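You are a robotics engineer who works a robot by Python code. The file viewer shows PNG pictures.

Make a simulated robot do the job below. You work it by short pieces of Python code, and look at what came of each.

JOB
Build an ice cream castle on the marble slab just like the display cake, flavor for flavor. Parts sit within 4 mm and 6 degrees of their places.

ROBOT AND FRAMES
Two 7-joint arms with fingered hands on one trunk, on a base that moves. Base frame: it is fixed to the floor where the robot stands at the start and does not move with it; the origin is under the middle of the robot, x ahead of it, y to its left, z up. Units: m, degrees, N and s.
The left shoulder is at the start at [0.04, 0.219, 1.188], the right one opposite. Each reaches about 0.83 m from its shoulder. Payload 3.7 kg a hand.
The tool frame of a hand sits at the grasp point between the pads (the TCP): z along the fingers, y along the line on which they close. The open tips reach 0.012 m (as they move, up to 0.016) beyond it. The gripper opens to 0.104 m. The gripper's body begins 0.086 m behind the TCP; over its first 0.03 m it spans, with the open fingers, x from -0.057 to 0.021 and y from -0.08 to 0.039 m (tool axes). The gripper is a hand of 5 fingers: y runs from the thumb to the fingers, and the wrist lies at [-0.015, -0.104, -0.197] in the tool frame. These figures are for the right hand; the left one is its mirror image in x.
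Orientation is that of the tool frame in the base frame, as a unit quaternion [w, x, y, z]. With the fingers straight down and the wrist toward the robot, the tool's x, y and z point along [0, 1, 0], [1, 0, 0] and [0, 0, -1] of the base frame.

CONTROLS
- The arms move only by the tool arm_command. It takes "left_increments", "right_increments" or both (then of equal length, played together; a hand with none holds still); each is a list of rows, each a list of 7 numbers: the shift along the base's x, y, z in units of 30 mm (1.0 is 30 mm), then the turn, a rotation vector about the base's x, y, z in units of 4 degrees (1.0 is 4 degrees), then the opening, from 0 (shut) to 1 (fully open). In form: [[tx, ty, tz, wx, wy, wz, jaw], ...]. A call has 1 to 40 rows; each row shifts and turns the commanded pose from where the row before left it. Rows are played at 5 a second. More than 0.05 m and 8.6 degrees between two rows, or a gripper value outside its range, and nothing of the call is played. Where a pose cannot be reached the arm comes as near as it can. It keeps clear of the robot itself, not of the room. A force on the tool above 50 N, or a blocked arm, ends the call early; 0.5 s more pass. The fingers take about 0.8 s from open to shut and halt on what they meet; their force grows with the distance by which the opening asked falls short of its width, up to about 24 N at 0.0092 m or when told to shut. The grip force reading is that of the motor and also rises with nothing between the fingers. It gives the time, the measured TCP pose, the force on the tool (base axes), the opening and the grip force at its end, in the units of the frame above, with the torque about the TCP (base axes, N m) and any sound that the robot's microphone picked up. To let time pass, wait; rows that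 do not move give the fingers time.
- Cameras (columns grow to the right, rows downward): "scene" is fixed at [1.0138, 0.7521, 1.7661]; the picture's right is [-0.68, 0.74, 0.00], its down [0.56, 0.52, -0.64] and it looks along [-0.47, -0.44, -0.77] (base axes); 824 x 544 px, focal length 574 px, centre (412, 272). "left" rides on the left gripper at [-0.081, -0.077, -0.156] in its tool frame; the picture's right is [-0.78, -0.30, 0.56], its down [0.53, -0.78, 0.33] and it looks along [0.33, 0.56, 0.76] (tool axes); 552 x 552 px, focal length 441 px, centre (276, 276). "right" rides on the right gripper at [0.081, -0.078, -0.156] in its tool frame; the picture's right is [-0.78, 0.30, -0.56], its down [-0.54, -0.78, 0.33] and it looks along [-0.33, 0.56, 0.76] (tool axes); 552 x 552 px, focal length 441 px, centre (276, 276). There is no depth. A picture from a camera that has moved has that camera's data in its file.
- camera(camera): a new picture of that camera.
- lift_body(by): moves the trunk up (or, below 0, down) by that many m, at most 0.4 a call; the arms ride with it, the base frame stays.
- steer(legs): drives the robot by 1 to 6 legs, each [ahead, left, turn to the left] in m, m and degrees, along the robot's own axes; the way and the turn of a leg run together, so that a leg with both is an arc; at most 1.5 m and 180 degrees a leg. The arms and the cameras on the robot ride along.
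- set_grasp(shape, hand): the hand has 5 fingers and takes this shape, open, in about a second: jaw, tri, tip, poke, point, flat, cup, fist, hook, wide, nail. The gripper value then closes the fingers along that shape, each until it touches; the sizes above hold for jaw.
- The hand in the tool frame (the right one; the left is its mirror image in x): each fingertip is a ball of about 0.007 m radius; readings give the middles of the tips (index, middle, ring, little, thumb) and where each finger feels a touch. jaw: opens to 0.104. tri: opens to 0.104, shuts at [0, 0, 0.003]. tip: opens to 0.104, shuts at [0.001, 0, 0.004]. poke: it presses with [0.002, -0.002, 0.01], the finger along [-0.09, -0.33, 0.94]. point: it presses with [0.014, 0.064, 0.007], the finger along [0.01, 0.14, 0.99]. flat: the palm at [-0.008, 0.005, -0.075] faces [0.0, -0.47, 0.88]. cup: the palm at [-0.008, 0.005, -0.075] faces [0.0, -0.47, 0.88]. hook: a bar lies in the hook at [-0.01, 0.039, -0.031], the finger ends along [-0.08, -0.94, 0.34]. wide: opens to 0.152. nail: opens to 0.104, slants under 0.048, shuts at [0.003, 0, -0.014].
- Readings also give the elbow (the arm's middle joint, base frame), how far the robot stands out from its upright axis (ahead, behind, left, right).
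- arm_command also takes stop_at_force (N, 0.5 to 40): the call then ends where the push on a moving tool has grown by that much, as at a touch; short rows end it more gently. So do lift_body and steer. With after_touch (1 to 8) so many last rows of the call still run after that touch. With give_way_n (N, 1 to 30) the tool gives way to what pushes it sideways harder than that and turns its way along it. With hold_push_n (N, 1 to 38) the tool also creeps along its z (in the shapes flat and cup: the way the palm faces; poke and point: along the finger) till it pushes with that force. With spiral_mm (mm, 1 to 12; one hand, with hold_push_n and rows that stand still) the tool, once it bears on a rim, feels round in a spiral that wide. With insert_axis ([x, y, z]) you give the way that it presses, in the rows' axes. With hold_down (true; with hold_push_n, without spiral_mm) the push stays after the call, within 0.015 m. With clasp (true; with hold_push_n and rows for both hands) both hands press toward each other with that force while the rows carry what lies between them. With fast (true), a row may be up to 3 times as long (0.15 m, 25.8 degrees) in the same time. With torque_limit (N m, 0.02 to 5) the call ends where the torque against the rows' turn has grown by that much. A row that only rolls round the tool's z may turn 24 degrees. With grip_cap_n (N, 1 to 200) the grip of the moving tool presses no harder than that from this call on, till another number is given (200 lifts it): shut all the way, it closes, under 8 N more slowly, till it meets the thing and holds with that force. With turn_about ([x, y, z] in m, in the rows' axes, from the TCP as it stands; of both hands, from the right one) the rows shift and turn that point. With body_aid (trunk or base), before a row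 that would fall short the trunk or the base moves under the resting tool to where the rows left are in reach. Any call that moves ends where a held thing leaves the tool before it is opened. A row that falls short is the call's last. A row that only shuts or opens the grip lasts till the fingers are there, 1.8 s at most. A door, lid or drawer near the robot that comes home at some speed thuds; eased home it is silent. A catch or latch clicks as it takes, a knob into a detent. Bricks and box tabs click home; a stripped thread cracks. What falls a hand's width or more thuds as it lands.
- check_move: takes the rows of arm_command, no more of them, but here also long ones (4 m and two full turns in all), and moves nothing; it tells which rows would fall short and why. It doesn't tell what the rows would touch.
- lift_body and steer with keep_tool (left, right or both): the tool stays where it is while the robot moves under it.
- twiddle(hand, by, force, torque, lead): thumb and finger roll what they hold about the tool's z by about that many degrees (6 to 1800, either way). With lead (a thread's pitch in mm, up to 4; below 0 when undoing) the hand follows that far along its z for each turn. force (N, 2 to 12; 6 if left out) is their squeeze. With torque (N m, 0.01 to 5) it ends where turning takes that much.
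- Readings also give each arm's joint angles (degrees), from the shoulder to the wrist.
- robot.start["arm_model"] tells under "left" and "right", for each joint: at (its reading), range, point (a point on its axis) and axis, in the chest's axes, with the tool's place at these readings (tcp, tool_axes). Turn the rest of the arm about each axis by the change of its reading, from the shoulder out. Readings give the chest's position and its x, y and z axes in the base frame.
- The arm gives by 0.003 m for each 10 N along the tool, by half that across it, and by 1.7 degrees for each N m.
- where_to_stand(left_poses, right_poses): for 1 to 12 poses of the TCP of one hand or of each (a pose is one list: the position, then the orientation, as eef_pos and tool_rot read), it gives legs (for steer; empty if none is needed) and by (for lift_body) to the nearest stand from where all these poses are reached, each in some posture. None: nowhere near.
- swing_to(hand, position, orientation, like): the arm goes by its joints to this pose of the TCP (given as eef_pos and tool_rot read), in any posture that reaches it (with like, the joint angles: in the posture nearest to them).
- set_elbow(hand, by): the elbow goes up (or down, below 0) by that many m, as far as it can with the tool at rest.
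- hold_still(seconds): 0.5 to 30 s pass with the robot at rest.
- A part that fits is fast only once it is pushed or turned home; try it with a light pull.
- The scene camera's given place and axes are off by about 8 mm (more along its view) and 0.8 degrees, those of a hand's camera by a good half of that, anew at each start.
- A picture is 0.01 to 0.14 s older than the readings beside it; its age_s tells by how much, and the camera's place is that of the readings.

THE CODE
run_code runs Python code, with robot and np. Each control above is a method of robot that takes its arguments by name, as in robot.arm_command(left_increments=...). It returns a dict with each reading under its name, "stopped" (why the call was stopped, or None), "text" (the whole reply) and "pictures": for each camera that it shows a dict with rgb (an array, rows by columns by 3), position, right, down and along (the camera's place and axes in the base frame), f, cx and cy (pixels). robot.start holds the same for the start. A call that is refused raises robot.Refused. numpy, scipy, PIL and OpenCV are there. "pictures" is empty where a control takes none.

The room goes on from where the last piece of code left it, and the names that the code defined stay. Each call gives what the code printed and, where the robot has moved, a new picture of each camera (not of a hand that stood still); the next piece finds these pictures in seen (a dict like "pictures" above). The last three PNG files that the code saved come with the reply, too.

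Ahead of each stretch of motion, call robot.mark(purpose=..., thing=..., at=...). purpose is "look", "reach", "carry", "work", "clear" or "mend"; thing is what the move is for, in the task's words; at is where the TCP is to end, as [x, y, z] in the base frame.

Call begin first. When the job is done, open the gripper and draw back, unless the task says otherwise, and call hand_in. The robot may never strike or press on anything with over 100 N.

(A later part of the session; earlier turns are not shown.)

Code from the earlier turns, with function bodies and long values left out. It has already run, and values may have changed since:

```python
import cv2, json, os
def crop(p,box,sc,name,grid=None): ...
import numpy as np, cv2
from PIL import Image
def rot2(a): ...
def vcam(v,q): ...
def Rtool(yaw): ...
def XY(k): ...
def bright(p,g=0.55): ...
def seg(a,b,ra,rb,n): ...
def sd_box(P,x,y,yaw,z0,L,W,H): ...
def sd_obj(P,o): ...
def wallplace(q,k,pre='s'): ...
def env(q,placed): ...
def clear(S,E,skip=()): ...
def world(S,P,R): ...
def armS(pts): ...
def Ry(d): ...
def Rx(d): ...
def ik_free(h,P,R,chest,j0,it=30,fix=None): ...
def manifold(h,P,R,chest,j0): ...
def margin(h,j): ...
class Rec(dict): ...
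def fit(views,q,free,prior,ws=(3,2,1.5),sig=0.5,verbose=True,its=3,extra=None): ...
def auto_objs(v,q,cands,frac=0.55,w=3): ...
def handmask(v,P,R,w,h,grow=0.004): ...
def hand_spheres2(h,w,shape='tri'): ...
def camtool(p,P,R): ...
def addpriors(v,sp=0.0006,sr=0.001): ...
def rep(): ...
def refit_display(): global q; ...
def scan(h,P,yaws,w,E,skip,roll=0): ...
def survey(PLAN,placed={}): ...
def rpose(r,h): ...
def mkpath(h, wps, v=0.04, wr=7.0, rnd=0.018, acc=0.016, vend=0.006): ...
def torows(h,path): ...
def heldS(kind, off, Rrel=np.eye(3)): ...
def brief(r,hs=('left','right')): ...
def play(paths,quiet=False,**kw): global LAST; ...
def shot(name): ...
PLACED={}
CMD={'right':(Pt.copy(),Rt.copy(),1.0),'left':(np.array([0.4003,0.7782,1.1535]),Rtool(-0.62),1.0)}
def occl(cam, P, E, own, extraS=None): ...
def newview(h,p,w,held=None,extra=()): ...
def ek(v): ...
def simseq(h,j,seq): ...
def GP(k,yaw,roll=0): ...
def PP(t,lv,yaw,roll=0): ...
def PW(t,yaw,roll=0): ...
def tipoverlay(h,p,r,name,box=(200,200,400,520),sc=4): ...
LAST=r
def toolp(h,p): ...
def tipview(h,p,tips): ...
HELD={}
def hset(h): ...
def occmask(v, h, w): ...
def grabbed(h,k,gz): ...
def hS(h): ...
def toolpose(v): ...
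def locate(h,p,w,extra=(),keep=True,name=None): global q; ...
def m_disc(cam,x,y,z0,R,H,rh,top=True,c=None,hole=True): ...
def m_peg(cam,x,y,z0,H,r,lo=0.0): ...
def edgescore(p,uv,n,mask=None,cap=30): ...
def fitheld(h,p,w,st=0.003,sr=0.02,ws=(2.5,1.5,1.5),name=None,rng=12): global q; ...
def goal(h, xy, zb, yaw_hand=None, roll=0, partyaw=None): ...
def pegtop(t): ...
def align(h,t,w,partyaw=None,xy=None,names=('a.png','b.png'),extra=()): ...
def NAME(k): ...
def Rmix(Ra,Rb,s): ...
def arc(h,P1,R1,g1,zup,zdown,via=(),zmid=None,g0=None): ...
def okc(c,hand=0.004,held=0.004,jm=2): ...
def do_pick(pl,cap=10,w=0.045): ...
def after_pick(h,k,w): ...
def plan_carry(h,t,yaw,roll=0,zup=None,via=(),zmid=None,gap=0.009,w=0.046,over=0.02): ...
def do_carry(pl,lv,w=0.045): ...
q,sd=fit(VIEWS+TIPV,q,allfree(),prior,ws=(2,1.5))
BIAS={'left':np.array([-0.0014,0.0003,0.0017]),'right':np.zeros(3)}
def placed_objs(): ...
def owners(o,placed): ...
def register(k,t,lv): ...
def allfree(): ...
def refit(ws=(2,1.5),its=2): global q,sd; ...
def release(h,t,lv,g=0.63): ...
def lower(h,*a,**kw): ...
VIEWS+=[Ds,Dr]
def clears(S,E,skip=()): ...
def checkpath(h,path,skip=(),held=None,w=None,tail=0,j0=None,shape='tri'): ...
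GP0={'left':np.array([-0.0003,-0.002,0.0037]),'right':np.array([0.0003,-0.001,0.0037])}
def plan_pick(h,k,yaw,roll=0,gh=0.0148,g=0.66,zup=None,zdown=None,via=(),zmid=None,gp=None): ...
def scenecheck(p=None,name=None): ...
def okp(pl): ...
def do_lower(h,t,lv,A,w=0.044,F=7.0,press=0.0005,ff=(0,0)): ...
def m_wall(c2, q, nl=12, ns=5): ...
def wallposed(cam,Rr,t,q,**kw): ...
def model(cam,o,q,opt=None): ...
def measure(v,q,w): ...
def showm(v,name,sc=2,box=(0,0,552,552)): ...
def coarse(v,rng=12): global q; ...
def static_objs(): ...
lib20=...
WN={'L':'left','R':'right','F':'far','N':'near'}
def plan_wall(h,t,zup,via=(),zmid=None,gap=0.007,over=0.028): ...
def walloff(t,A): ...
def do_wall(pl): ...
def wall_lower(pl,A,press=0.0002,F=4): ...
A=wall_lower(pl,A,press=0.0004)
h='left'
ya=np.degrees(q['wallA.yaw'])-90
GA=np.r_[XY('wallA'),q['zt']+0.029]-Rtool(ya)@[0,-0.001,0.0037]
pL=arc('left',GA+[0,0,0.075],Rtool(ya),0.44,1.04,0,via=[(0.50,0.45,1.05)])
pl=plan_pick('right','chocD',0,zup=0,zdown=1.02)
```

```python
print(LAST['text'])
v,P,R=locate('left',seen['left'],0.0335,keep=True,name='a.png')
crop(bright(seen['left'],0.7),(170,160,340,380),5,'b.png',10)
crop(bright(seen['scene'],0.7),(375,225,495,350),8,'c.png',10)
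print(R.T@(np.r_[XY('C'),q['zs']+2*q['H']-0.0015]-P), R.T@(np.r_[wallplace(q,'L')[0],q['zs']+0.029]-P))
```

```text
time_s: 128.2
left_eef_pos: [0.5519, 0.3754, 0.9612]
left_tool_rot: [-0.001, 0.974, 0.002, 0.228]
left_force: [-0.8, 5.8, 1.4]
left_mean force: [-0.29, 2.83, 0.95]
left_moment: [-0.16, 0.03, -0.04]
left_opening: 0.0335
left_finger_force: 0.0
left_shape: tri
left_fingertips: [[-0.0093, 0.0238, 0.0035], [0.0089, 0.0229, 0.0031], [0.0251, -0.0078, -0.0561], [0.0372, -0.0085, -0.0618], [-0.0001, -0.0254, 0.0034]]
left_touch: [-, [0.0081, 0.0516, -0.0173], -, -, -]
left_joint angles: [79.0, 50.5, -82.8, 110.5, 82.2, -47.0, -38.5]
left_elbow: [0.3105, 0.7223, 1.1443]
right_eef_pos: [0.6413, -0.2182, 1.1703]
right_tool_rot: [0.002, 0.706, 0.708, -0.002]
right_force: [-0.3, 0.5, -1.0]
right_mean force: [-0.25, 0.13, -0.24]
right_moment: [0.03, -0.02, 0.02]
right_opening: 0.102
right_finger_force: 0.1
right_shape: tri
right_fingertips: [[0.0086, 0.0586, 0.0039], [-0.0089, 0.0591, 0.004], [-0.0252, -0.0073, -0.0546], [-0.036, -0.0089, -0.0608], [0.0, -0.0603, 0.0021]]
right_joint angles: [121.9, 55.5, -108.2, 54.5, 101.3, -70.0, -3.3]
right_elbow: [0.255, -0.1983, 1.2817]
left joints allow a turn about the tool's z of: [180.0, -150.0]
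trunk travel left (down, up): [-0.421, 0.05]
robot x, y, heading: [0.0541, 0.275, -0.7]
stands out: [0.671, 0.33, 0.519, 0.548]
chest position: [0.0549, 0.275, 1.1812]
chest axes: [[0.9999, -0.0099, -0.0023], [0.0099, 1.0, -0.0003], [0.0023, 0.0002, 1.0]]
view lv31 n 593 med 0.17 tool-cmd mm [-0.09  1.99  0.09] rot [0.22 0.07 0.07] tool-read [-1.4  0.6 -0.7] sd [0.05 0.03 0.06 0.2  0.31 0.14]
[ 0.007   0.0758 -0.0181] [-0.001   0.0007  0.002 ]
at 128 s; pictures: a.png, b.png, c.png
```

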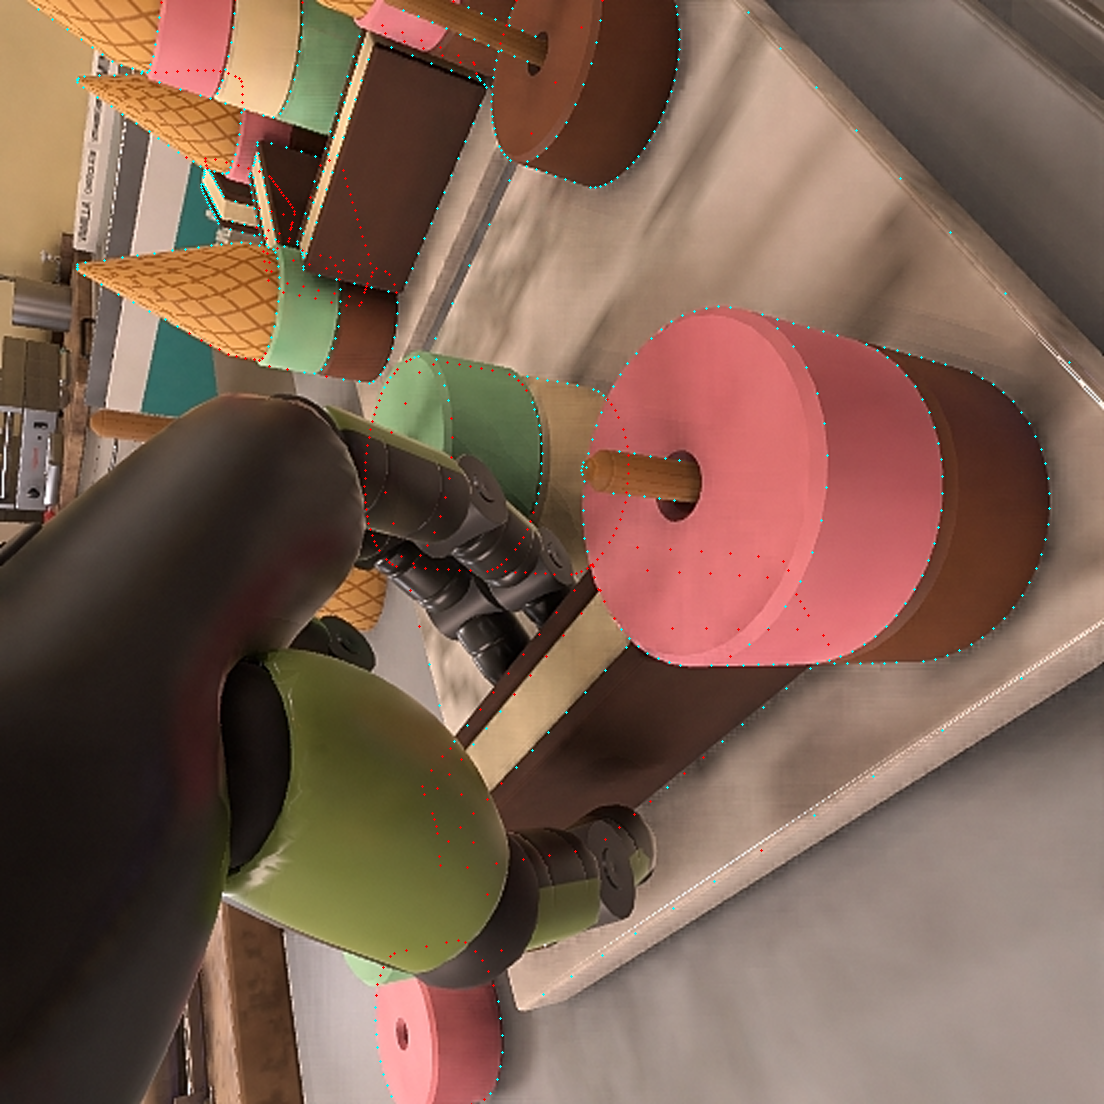

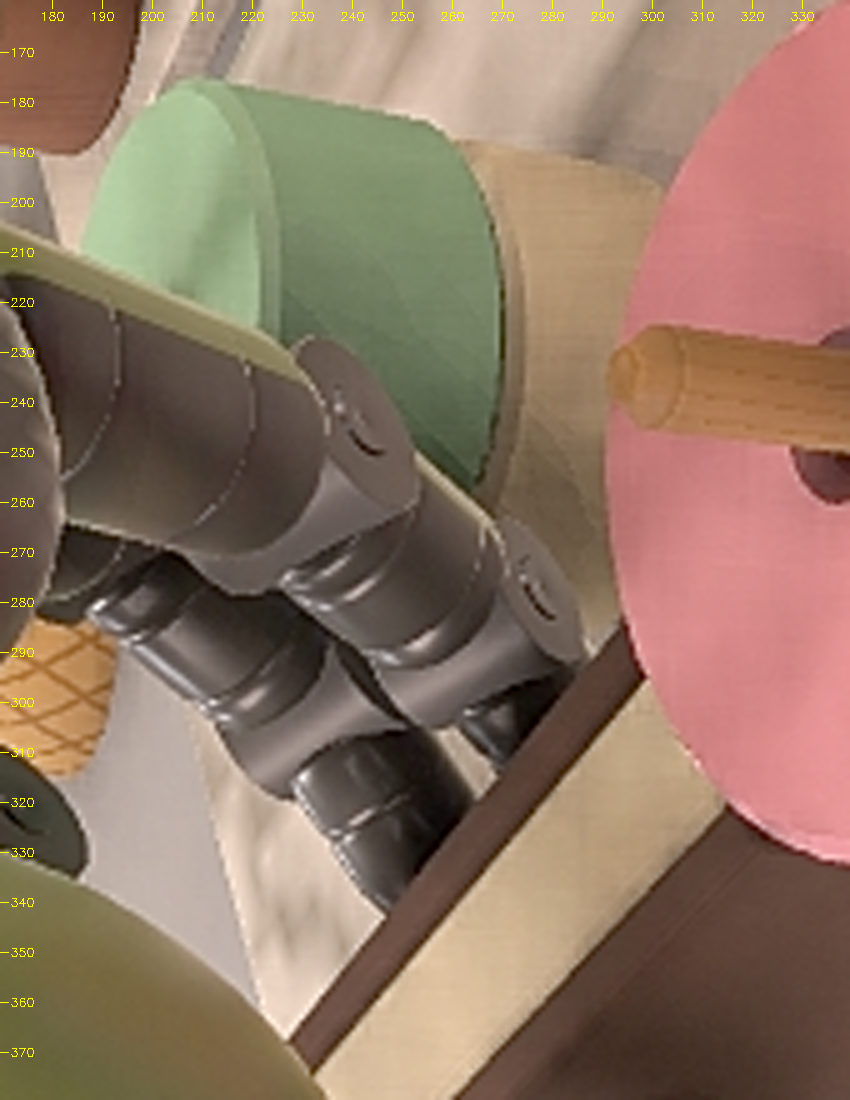

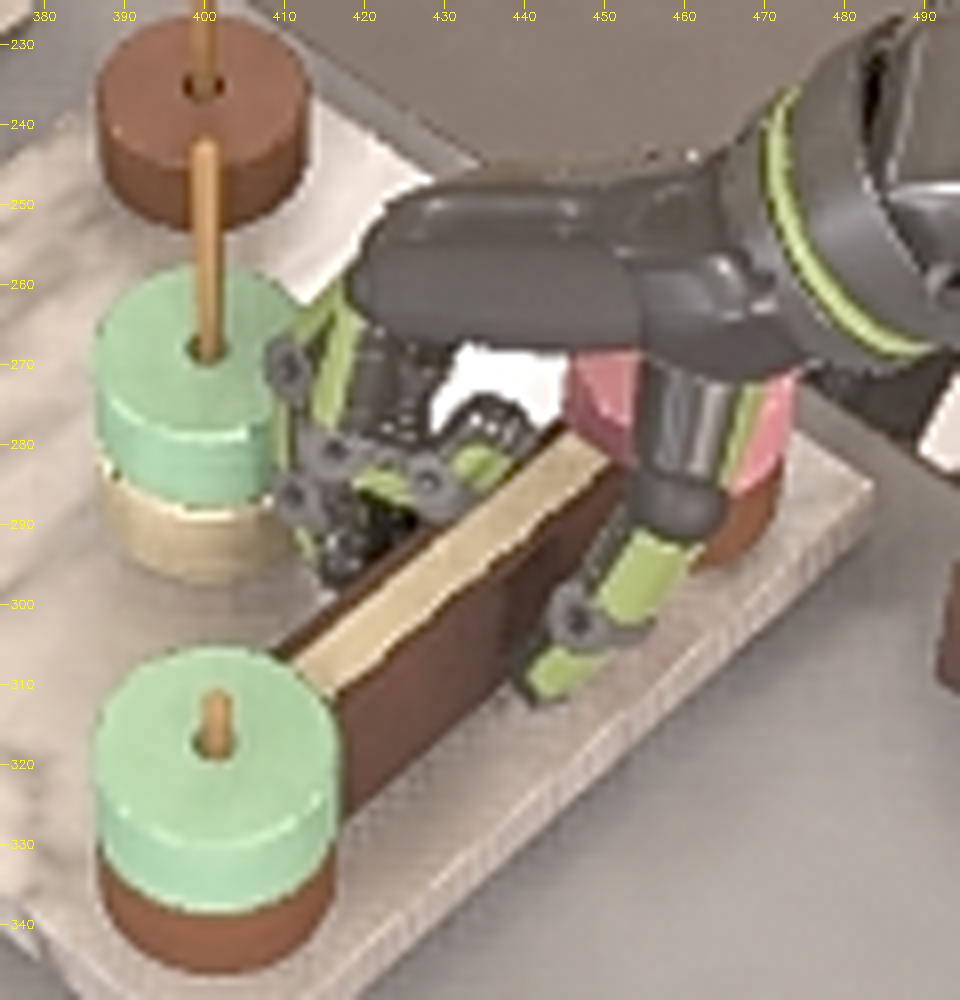

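```python
lib21=r'''
def hand_spheres2(h,w,shape='tri'):
    y=w/2+0.0065; S=[]
    for x,kx,dy in((0.009,0.010,-0.002),(-0.009,-0.009,0)):
        dip=(x,0.0415+(y-0.023)*0.6+dy,-0.016); pip=(kx,0.047+(y-0.023)*0.4+dy,-0.042)
        S+=[seg((x,y,0.004),dip,0.0075,0.010,5),seg(dip,pip,0.010,0.0105,4),seg(pip,(kx,0.02,-0.088),0.0105,0.011,5)]
    S+=[seg((-0.027,0.02,-0.088),(-0.027,0.032,-0.04),0.011,0.011,4),seg((-0.027,0.032,-0.04),(-0.026,0.005,-0.033),0.011,0.01,3),seg((-0.026,0.005,-0.033),(-0.026,-0.007,-0.052),0.01,0.008,3),seg((-0.047,0.02,-0.092),(-0.043,0.024,-0.05),0.011,0.011,4),seg((-0.043,0.024,-0.05),(-0.039,0.0,-0.043),0.011,0.01,3)]
    y=w/2+0.008
    S+=[seg((0,-y,0.003),(0.004,-0.028-0.45*y,-0.04),0.0085,0.0125,6),seg((0.004,-0.028-0.45*y,-0.04),(0.004,-0.038,-0.105),0.0125,0.017,6)]
    for x in(0.006,-0.018,-0.042): S.append(seg((x,0.018,-0.095),(-0.015+(x+0.018)*0.55,-0.066,-0.135),0.016,0.022,7))
    S.append(seg((-0.015,-0.0715,-0.153),(-0.015,-0.104,-0.197),0.033,0.042,4))
    S.append(seg((0.086,-0.086,-0.168),(0.0,-0.095,-0.175),0.008,0.008,6)); S.append([[0.085,-0.084,-0.165,0.026]])
    S=np.vstack(S)
    if h=='left': S[:,0]*=-1
    return S
'''
open('vlib21.py','w').write(lib21); exec(lib21)
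print('model now',sorted((round(1000*d,1),k) for k,d in clears(world(hand_spheres2('left',0.0335),P,R),env(q,PLACED)).items())[:3])
P0_,R0_,g0_=CMD['left']
WGH=0.035
GA=np.r_[XY('wallA'),q['zt']+WGH]-Rtool(ya)@[0,-0.001,0.0037]
HA=GA+[0,0,0.06]-BIAS['left']
pL=mkpath('left',[(P0_+[0,0.0025,0.02],R0_,g0_),(P0_+[0,0.003,0.075],R0_,g0_),(np.array([0.50,0.45,1.05]),Rmix(R0_,Rtool(ya),0.5),0.38),(HA+[0,0,0.025],Rtool(ya),0.44),(HA,Rtool(ya),0.44)],acc=0.012)
cL_=checkpath('left',pL)
pl=plan_pick('right','chocD',0,zup=0,zdown=1.02)
assert okp(pl)
robot.mark(purpose='reach',thing='chocolate scoop (right hand); the left hand leaves the wall and waits over the next wall piece',at=[*map(float,pl['G'])])
pR=pl['p']; n=len(pL); pR=[CMD['right']]*max(0,n-len(pR)-1)+pR+[(pR[-1][0],pR[-1][1],0.0)]
r=play({'left':pL,'right':pR},grip_cap_n=10)
v=after_pick('right','chocD',0.045)
```

```text
model now [(np.float64(-1.9), 'mintA'), (np.float64(3.4), 'wallC'), (np.float64(9.9), 'vanA')]
check left 21 rows; hand: mintA -4@0,wallC 4@0,vanA 11@0; arm: pegNL 139@0; other: right 318@0; jmargin 5 elbow [0.24 0.77 1.18] j [86, 65, -80, 139, 58, -89, 79]
check right 9 rows; hand: wallD 40@8,coneC 42@8,purA 64@8; arm: coneC 104@8; other: left 318@0; jmargin 34 elbow [ 0.26 -0.22  1.19] j [97, 62, -113, 63, 102, -39, -2]
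own part clr 5.7 | every row is in reach
left t 133.7 pos [0.45   0.4945 1.0101] err mm [-1.2 -1.1  0.8] rot err [ 0.   0.  -0.4] F [-1.0, 0.2, -0.9] open 0.0425 grip 0.1 elb [0.24 0.77 1.17] j [84, 66, -77, 140, 57, -90, 80]
right t 133.7 pos [ 0.6494 -0.2263  0.9312] err mm [0.8 2.8 1.1] rot err [-0.2  0.   0.2] F [-1.0, 0.3, -0.5] open 0.0453 grip 9.7 elb [ 0.26 -0.22  1.19] j [94, 61, -109, 62, 100, -40, -2]
  | right_touch: [[0.0076, 0.0244, 0.0038], [-0.0069, 0.0235, 0.0033], -, -, [0.0001, -0.0259, 0.0033]]
  | left joints allow a turn about the tool's z of: [240.0, -90.0]
  | right joints allow a turn about the tool's z of: [110.0, -40.0]
view rv32 n 154 med 0.14 tool-cmd mm [0.46 1.29 1.  ] rot [-0.19  0.06 -0.11] tool-read [-0.4 -1.5 -0.1] sd [0.14 0.21 0.18 1.07 1.   0.7 ]
held disc t mm [ 1.23 -1.19 19.73] moved [1.66 1.06 0.23] tilt(world xy) deg [-0.04 -0.36] n 75 med 0.16 sd [ 0.12  0.18  0.26  4.91  3.66 20.  ]
bottom world [ 0.6478 -0.2267  0.9114] was [ 0.6468 -0.2283] 0.9116
at 134 s; pictures: scene, right, left, a.png
```

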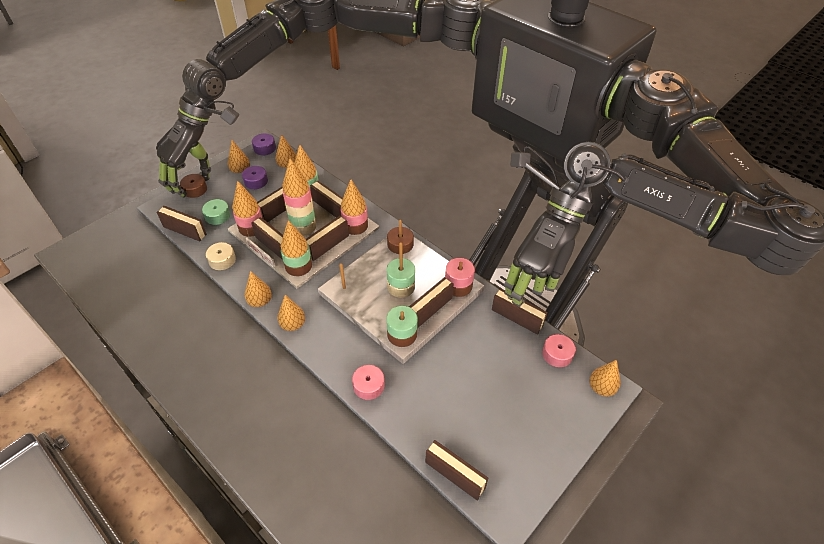

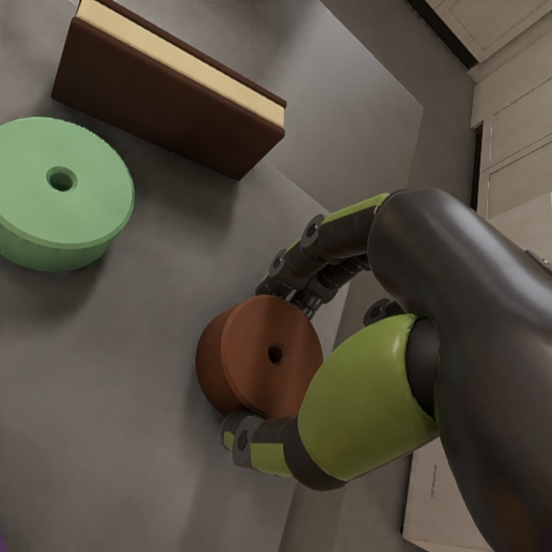

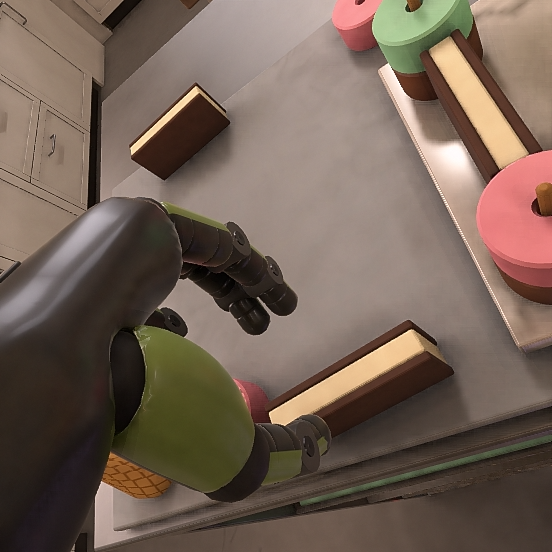

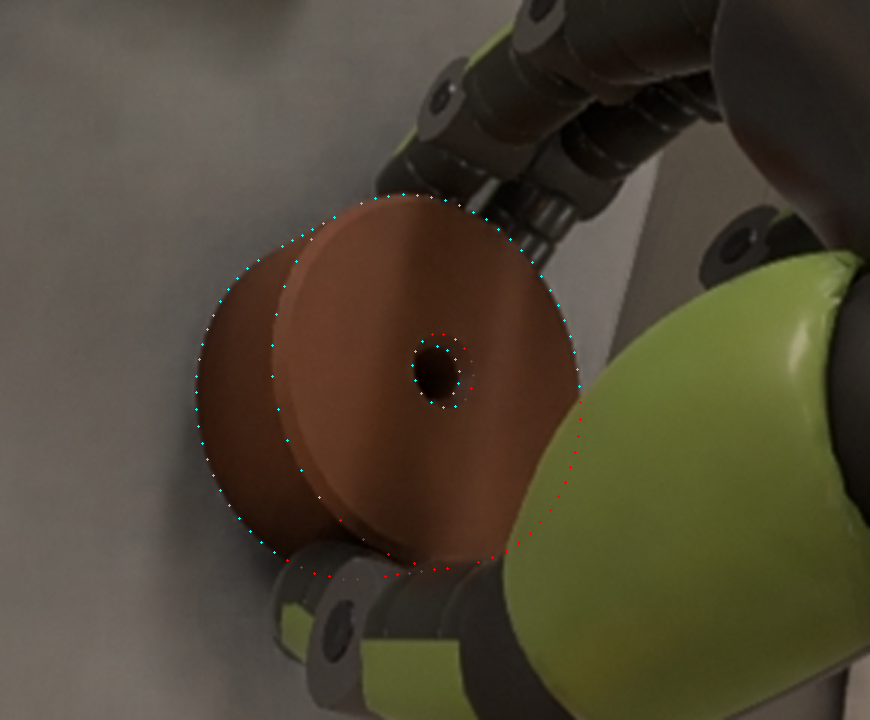

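```python
vv,P,R=locate('left',seen['left'],0.0425)
refit((2.5,1.5))
def wallrep(t):
    xy,yw=wallplace(q,t); n='W'+t; print('wall',t,'along/across mm',np.round(rot2(-yw)@(np.array([q[n+'.x'],q[n+'.y']])-xy)*1000,2),'yaw',round(float(np.degrees(q[n+'.yaw']-yw)),2))
wallrep('L'); rep()
h='right'; BIAS[h]=np.array([0.0003,0.0008,0.0008])
pl=plan_carry(h,'FR',20,zup=1.03,via=[(0.66,-0.12,1.11),(0.655,0.13,1.11)],over=0.04)
print(robot.check_move(right_increments=torows(h,pl['p']))['text'].split('\n')[0])
assert okc(pl['c'],hand=0.015,held=0.008)
A=do_carry(pl,0)
```

```text
view lv33 n 346 med 0.2 tool-cmd mm [-1.56 -1.06 -1.02] rot [ 0.23 -0.03 -0.22] tool-read [-0.4  0.  -1.8] sd [0.09 0.12 0.16 0.49 0.49 0.23]
fit n 11837 med px 0.154
slab [ 0.5491  0.3001  0.9297 -0.0186  0.0751  0.912 ] took 8.5
wall L along/across mm [ 0.27 -0.49] yaw -0.5
scene [ -6.2326   6.996  -11.0991  -7.2677   6.117   -2.2362] [0.7 0.8 0.7 0.7 0.6 0.5]
left [-0.9942 -1.7966  1.4091  5.4651 -2.77    7.8983] [0.4 0.2 0.6 0.5 0.4 0.5]
right [-0.6706 -0.3923 -0.5167 -8.4638  7.7666  6.6708] [0.3 0.3 0.7 0.8 0.8 0.8]
{'zt': 0.912, 'H': 0.026, 'R': 0.026, 'rh': 0.0051, 'zs': 0.9297, 'pH': 0.0683, 'pHC': 0.1204, 'pr': 0.0029, 'sx': 0.5491, 'sy': 0.3001, 'syaw': -0.0186, 'sa': 0.0751, 'sL': 0.2192, 'wL': 0.0948, 'wW': 0.0229, 'wH': 0.0437, 'wc': 0.0125, 'cH': 0.072, 'cr0': 0.024, 'cr1': 0.0241, 'cr2': 0.0204, 'cr3': 0.015, 'cr4': 0.0082, 'cr5': 0.0015, 'cL': 0.0929, 'cT': 0.0005, 'wb': 0.0013} sd [np.float64(0.3), np.float64(0.3), np.float64(0.6)]
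check right 19 rows; hand: pegFR 29@18,wallD 44@0,dcC 53@11; arm: coneC 115@0; held: pegFR 11@18,dcFL 45@14; other: left 135@18; jmargin 37 elbow [ 0.37 -0.07  1.28] j [109, 26, -110, 92, 77, -53, 54]
every row is in reach
right t 138.5 pos [0.6238 0.2209 1.0263] err mm [-0.2 -1.3  0.4] rot err [-0.4  0.   0.1] F [-0.2, 0.5, -0.2] open 0.043 grip 9.9 elb [ 0.37 -0.07  1.28] j [111, 25, -112, 92, 79, -52, 53]
  | right_touch: [[0.0082, 0.0244, 0.005], [-0.0068, 0.0236, 0.0037], -, -, [0.0009, -0.0262, 0.0028]]
  | right joints allow a turn about the tool's z of: [120.0, -100.0]
held disc t mm [ 1.55 -0.49 19.76] moved [0.32 0.7  0.03] tilt(world xy) deg [-0.23 -0.41] n 79 med 0.11 sd [ 0.12  0.18  0.24  4.8   3.6  20.  ]
view rv34 n 206 med 0.27 tool-cmd mm [-0.22 -0.65  1.63] rot [-0.31 -0.12  0.19] tool-read [0.  0.6 1.2] sd [0.16 0.17 0.14 0.53 0.74 0.31]
bottom [0.6229 0.2226 1.0078] off mm [ 0.06 -1.02] tilt [-0.35 -0.11] yaw 20.19
at 139 s; pictures: scene, right, a.png, b.png
```

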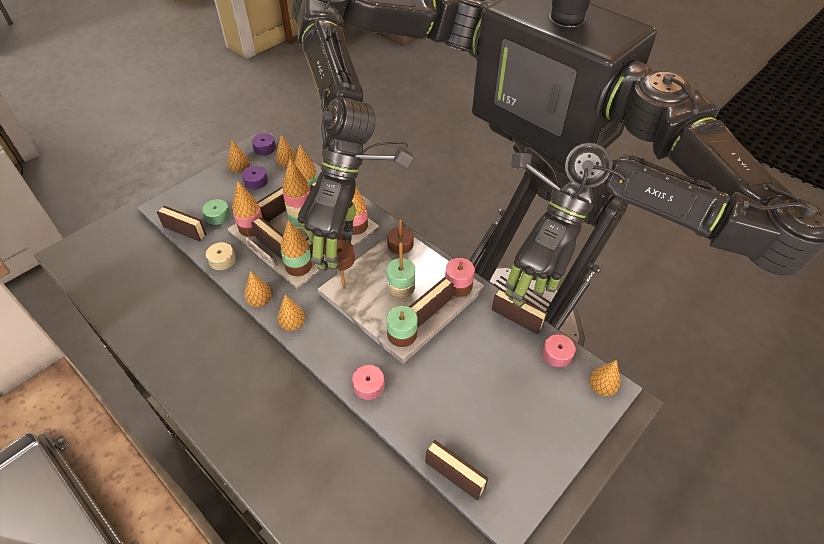

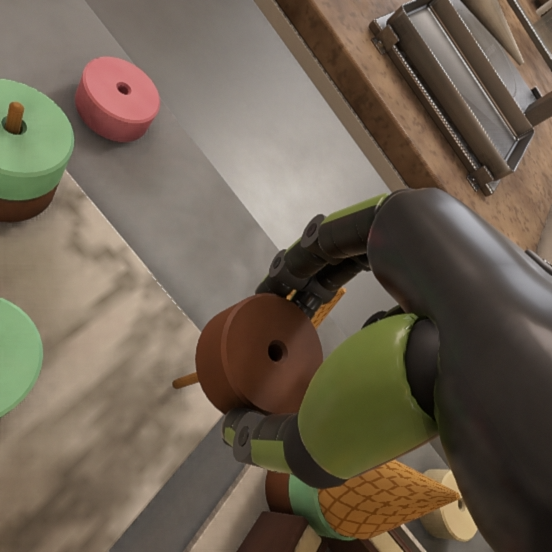

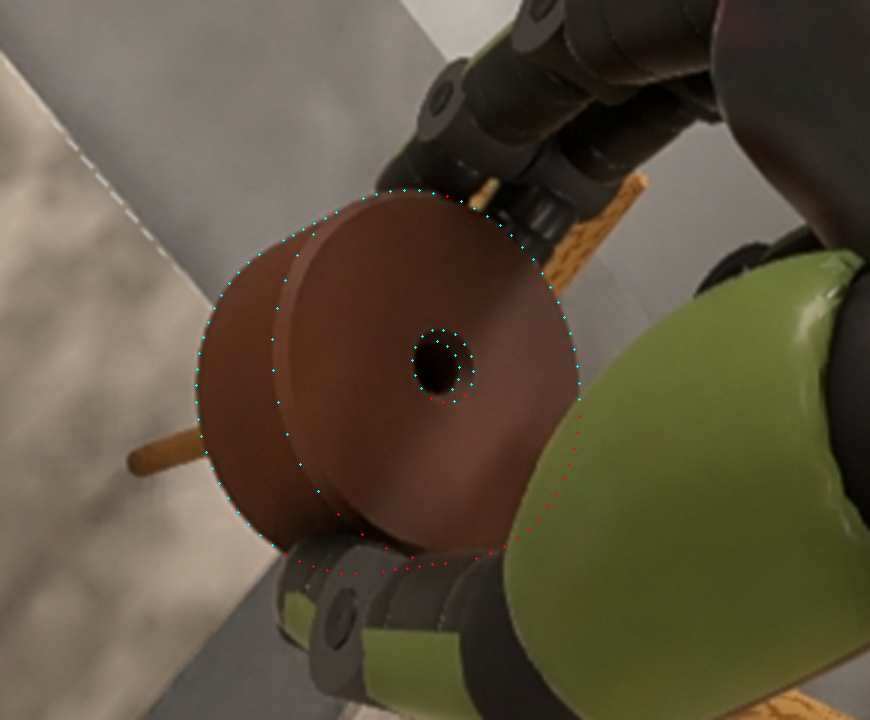

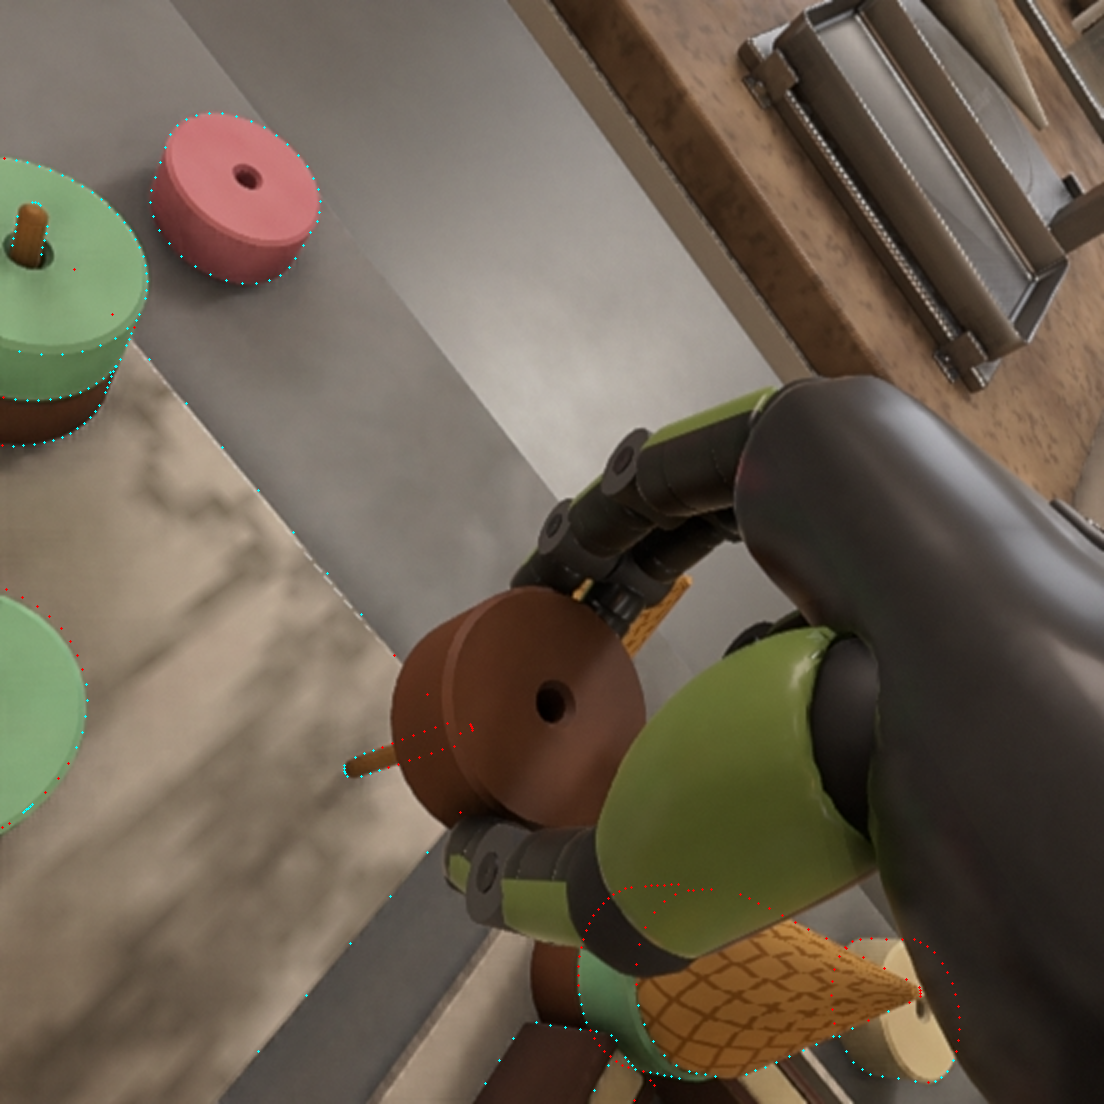

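```python
Pe,Re,_=CMD[h]
print('at the bottom',sorted((round(1000*d),k) for k,d in clears(world(hand_spheres2(h,0.068),Pe+BIAS[h]-[0,0,0.077],Re),env(q,PLACED)).items())[:4])
A=do_lower(h,'FR',0,A,press=0.0003)
for x in VIEWS:
    if x['id'][:2] in('lv','rv') and int(x['id'][2:])<31: x['objs']=[o for o in x['objs'] if not o.startswith('pdisc:C:1')]
q['C1.x'],q['C1.y']=XY('C')+[0.0003,-0.0007]
E=env(q,PLACED); G=np.r_[XY('mintC'),q['zt']+0.0185]
for yaw in(-70,-60,-50,-45,-40,-30,60,70,80):
    print(yaw,sorted((round(1000*d),k) for k,d in clears(world(hand_spheres2(h,0.065),G-Rtool(yaw)@[0.001,-0.001,0],Rtool(yaw)),E,('mintC',)).items())[:3])
```

```text
at the bottom [(9, 'slab'), (15, 'pegFR'), (40, 'dcFL'), (41, 'dFL')]
right t 142.5 pos [0.6235 0.2228 0.9481] err mm [-0.6 -0.5  0.6] rot err [-0.3 -0.2  0.2] F [-0.5, 0.2, 0.7] open 0.043 grip 10.1 elb [ 0.38 -0.06  1.24] j [103, 24, -115, 91, 68, -47, 60]
  | right_touch: [[0.008, 0.0243, 0.004], [-0.0065, 0.0245, 0.0042], -, -, [0.0004, -0.0255, 0.0033]]
  | right joints allow a turn about the tool's z of: [120.0, -100.0]
held disc t mm [ 1.75 -0.77 19.27] moved [ 0.2  -0.28 -0.49] tilt(world xy) deg [ 0.2  -0.14] n 71 med 0.11 sd [ 0.12  0.18  0.27  4.63  3.66 20.  ]
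view rv35 n 125 med 0.27 tool-cmd mm [-1.16 -0.54  2.44] rot [-0.22 -0.25  0.14] tool-read [-0.6 -0.1  1.9] sd [0.16 0.15 0.17 1.05 0.71 0.57]
bottom [0.6216 0.2239 0.9307] off mm [-1.22  0.24] tilt [-0.05  0.08] yaw 20.14
gap under part mm 0.99
-70 [(6, 'dFR'), (9, 'dboard'), (9, 'dcFR')]
-60 [(8, 'dFR'), (10, 'dcFR'), (12, 'dboard')]
-50 [(12, 'dFR'), (14, 'wallD'), (15, 'dcFR')]
-45 [(11, 'wallD'), (15, 'dFR'), (17, 'dcFR')]
-40 [(7, 'wallD'), (18, 'dFR'), (20, 'dcFR')]
-30 [(1, 'wallD'), (25, 'dFR'), (27, 'dboard')]
60 [(6, 'wallD'), (8, 'dboard'), (20, 'dFR')]
70 [(6, 'dboard'), (7, 'wallD'), (11, 'dFR')]
80 [(5, 'dFR'), (6, 'dboard'), (7, 'dcFR')]
at 143 s; pictures: scene, right, a.png, b.png
```

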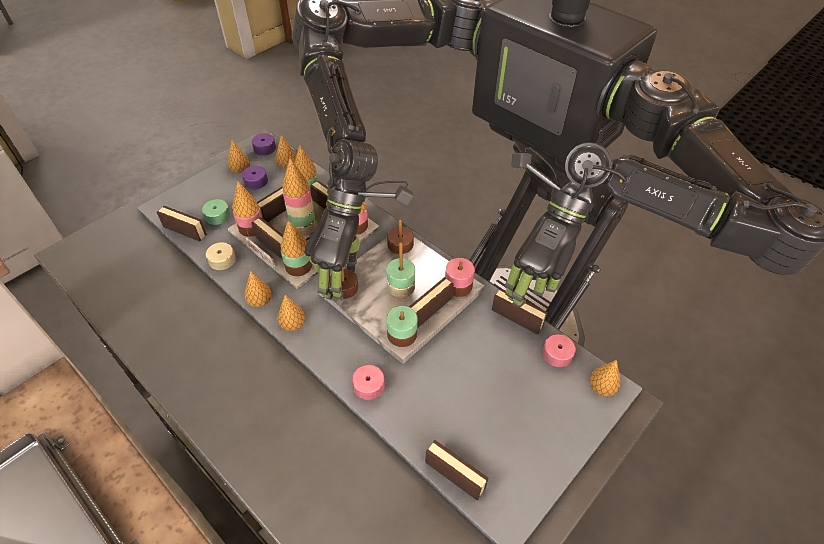

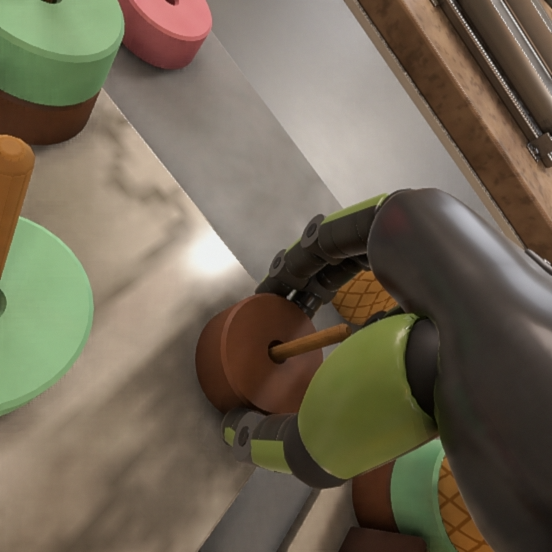

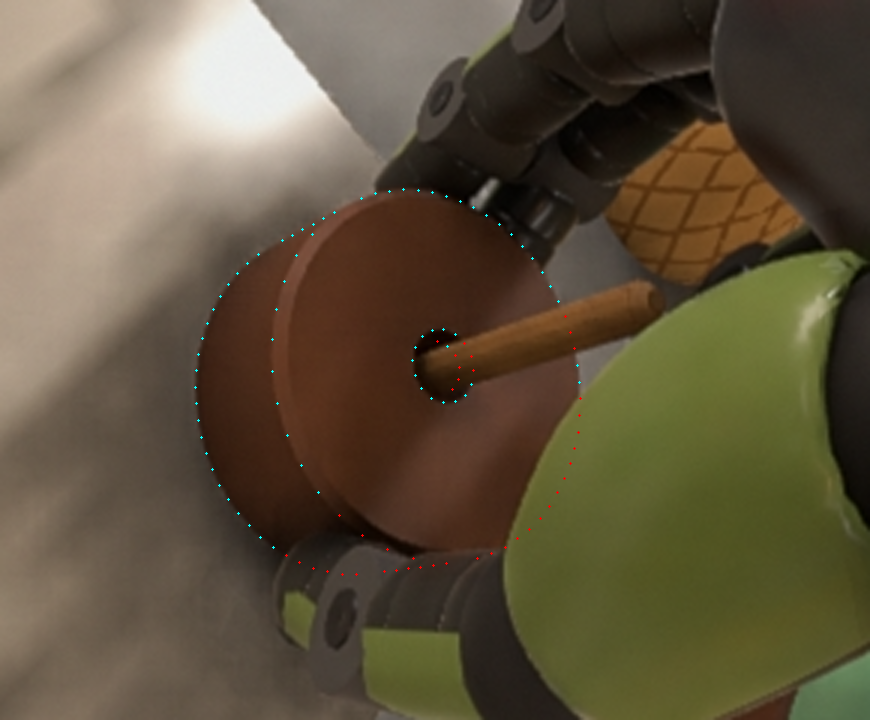

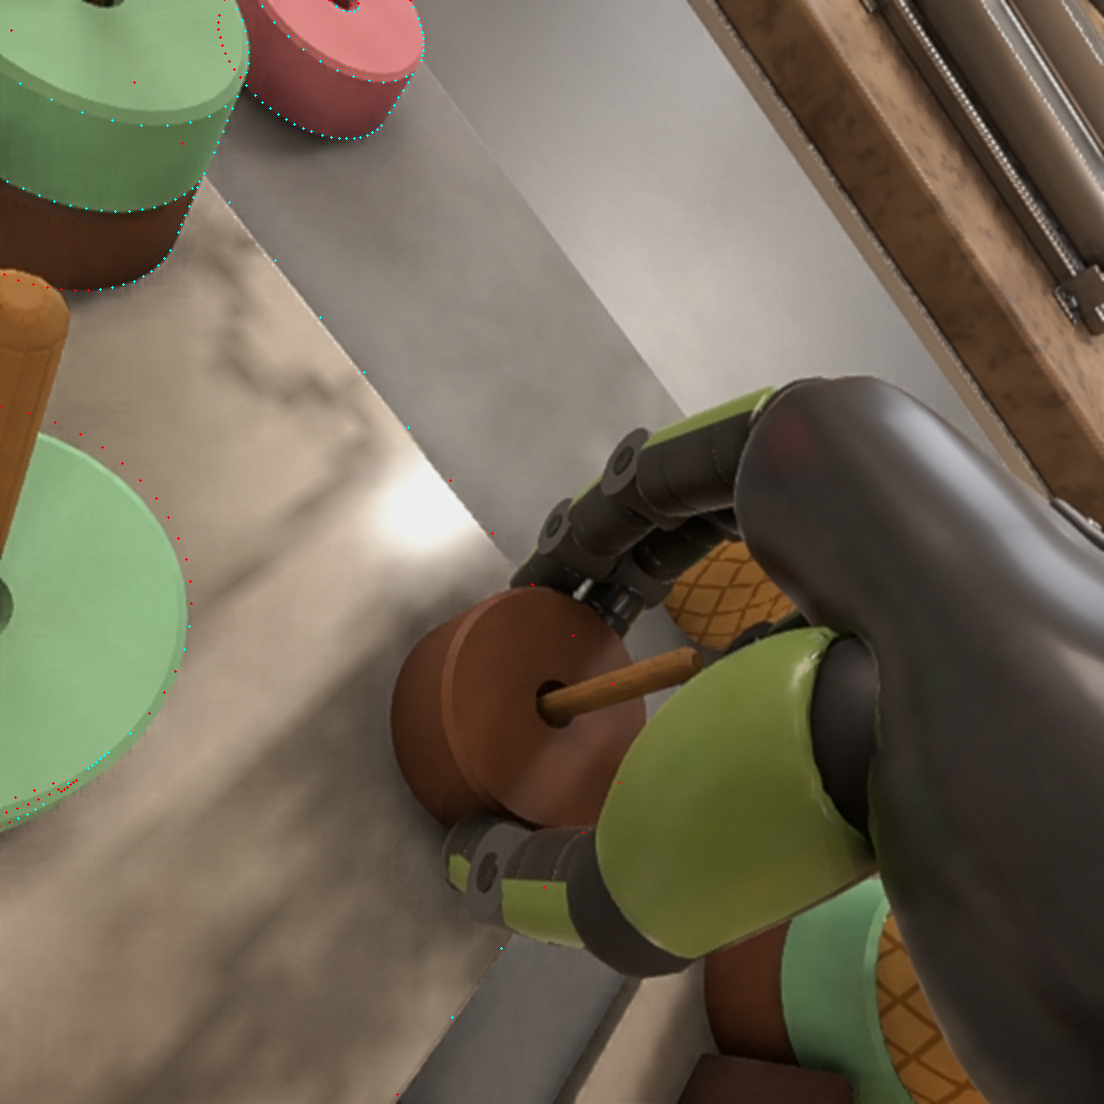

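```python
def overlay_hand(p,camname,items,box,scl,name=None):
    cam=vcam(dict(id='none',cam=camname,p=p),q); x0,y0,x1,y1=box
    c=crop(bright(p,0.7),box,scl,'tmp.png'); m=np.zeros(c.shape[:2],np.uint8)
    for S_ in items:
        for s in S_:
            d=(s[:3]-cam.t)@cam.R[:,2]
            if d<0.03: continue
            u=cam.proj(s[:3]); cv2.circle(m,(int((u[0]-x0)*scl),int((u[1]-y0)*scl)),int(s[3]*cam.f/d*scl),1,-1)
    cs,_=cv2.findContours(m,cv2.RETR_LIST,cv2.CHAIN_APPROX_NONE); cv2.drawContours(c,cs,-1,(0,255,255),1)
    if name: Image.fromarray(c).save(name)
    return c
Sr=world(hand_spheres2('right',0.043),CMD['right'][0]+BIAS['right'],CMD['right'][1]); Sl=world(hand_spheres2('left',0.0425),CMD['left'][0]+BIAS['left'],CMD['left'][1])
overlay_hand(seen['scene'],'scene',[Sr,Sl],(290,120,620,320),4,'a.png')
overlay_hand(seen['right'],'right',[Sr[:-7]],(150,150,552,552),2,'b.png')
vx=[x for x in VIEWS if x['id']=='lv31'][0]; Px,Rx_=toolpose(vx)
os.remove('tmp.png')
```

```text
at 143 s; pictures: a.png, b.png
```

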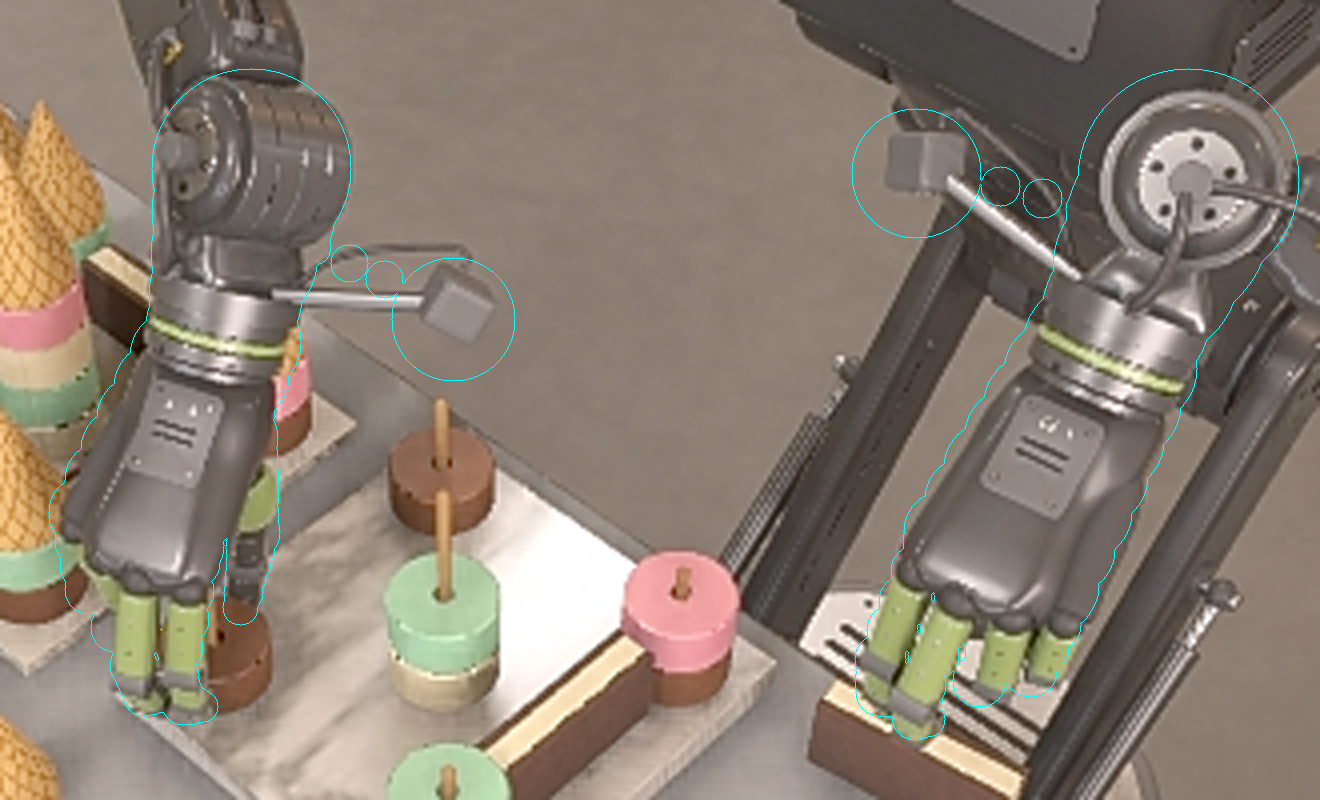

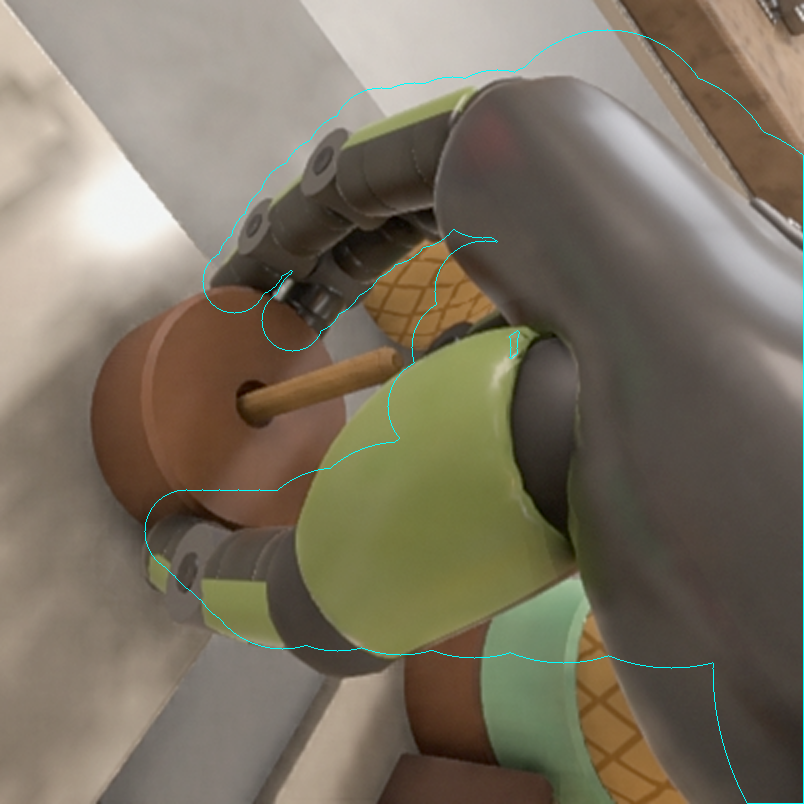

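```python
lib21=lib21.replace("S+=[seg((0,-y,0.003),(0.004,-0.028-0.45*y,-0.04),0.0085,0.0125,6),seg((0.004,-0.028-0.45*y,-0.04),(0.004,-0.038,-0.105),0.0125,0.017,6)]",
"ip=(0.001,-(0.042+(y-0.0295)*0.53),-0.016); mc=(0.004,-(0.046+(y-0.0295)*0.3),-0.048)\n    S+=[seg((0,-y,0.003),ip,0.0085,0.0098,5),seg(ip,mc,0.0098,0.013,5),seg(mc,(0.004,-0.038,-0.105),0.013,0.017,6)]")
open('vlib21.py','w').write(lib21); exec(lib21)
Sr=world(hand_spheres2('right',0.043),CMD['right'][0]+BIAS['right'],CMD['right'][1])
overlay_hand(seen['right'],'right',[Sr[:-7]],(150,150,552,552),2,'b.png'); os.remove('tmp.png')
h='right'; release(h,'FR',0,0.64); refit((3,2,1.5))
GP0['right']=np.array([0.0012,-0.0012,0.0037]); BIAS[h]=np.array([0.0,0.0005,0.0012])
for yaw in(-43,-47):
    pl=plan_pick(h,'mintC',yaw,g=0.63,zup=1.04,via=[(0.66,0.14,1.095),(0.69,-0.03,1.10)],zdown=1.07)
```

```text
released chocD 0.0677 [0.9, 0.1, 0.7] t 143.8
fit n 11887 med px 0.156
slab [ 0.5491  0.3001  0.9297 -0.0185  0.0751  0.9121] took 13.5
check right 18 rows; hand: chocD 5@0,wallD 9@17,slab 11@0; arm: dcFR 64@17; other: left 135@1; jmargin 20 elbow [ 0.32 -0.16  1.23] j [105, 46, -127, 78, 66, -59, 87]
own part clr 4.8 | every row is in reach
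check right 18 rows; hand: chocD 5@0,slab 11@0,dFR 12@17; arm: dcC 59@17; other: left 135@1; jmargin 20 elbow [ 0.33 -0.16  1.24] j [105, 44, -127, 77, 67, -61, 91]
own part clr 4.8 | every row is in reach
at 144 s; pictures: scene, right, b.png
```

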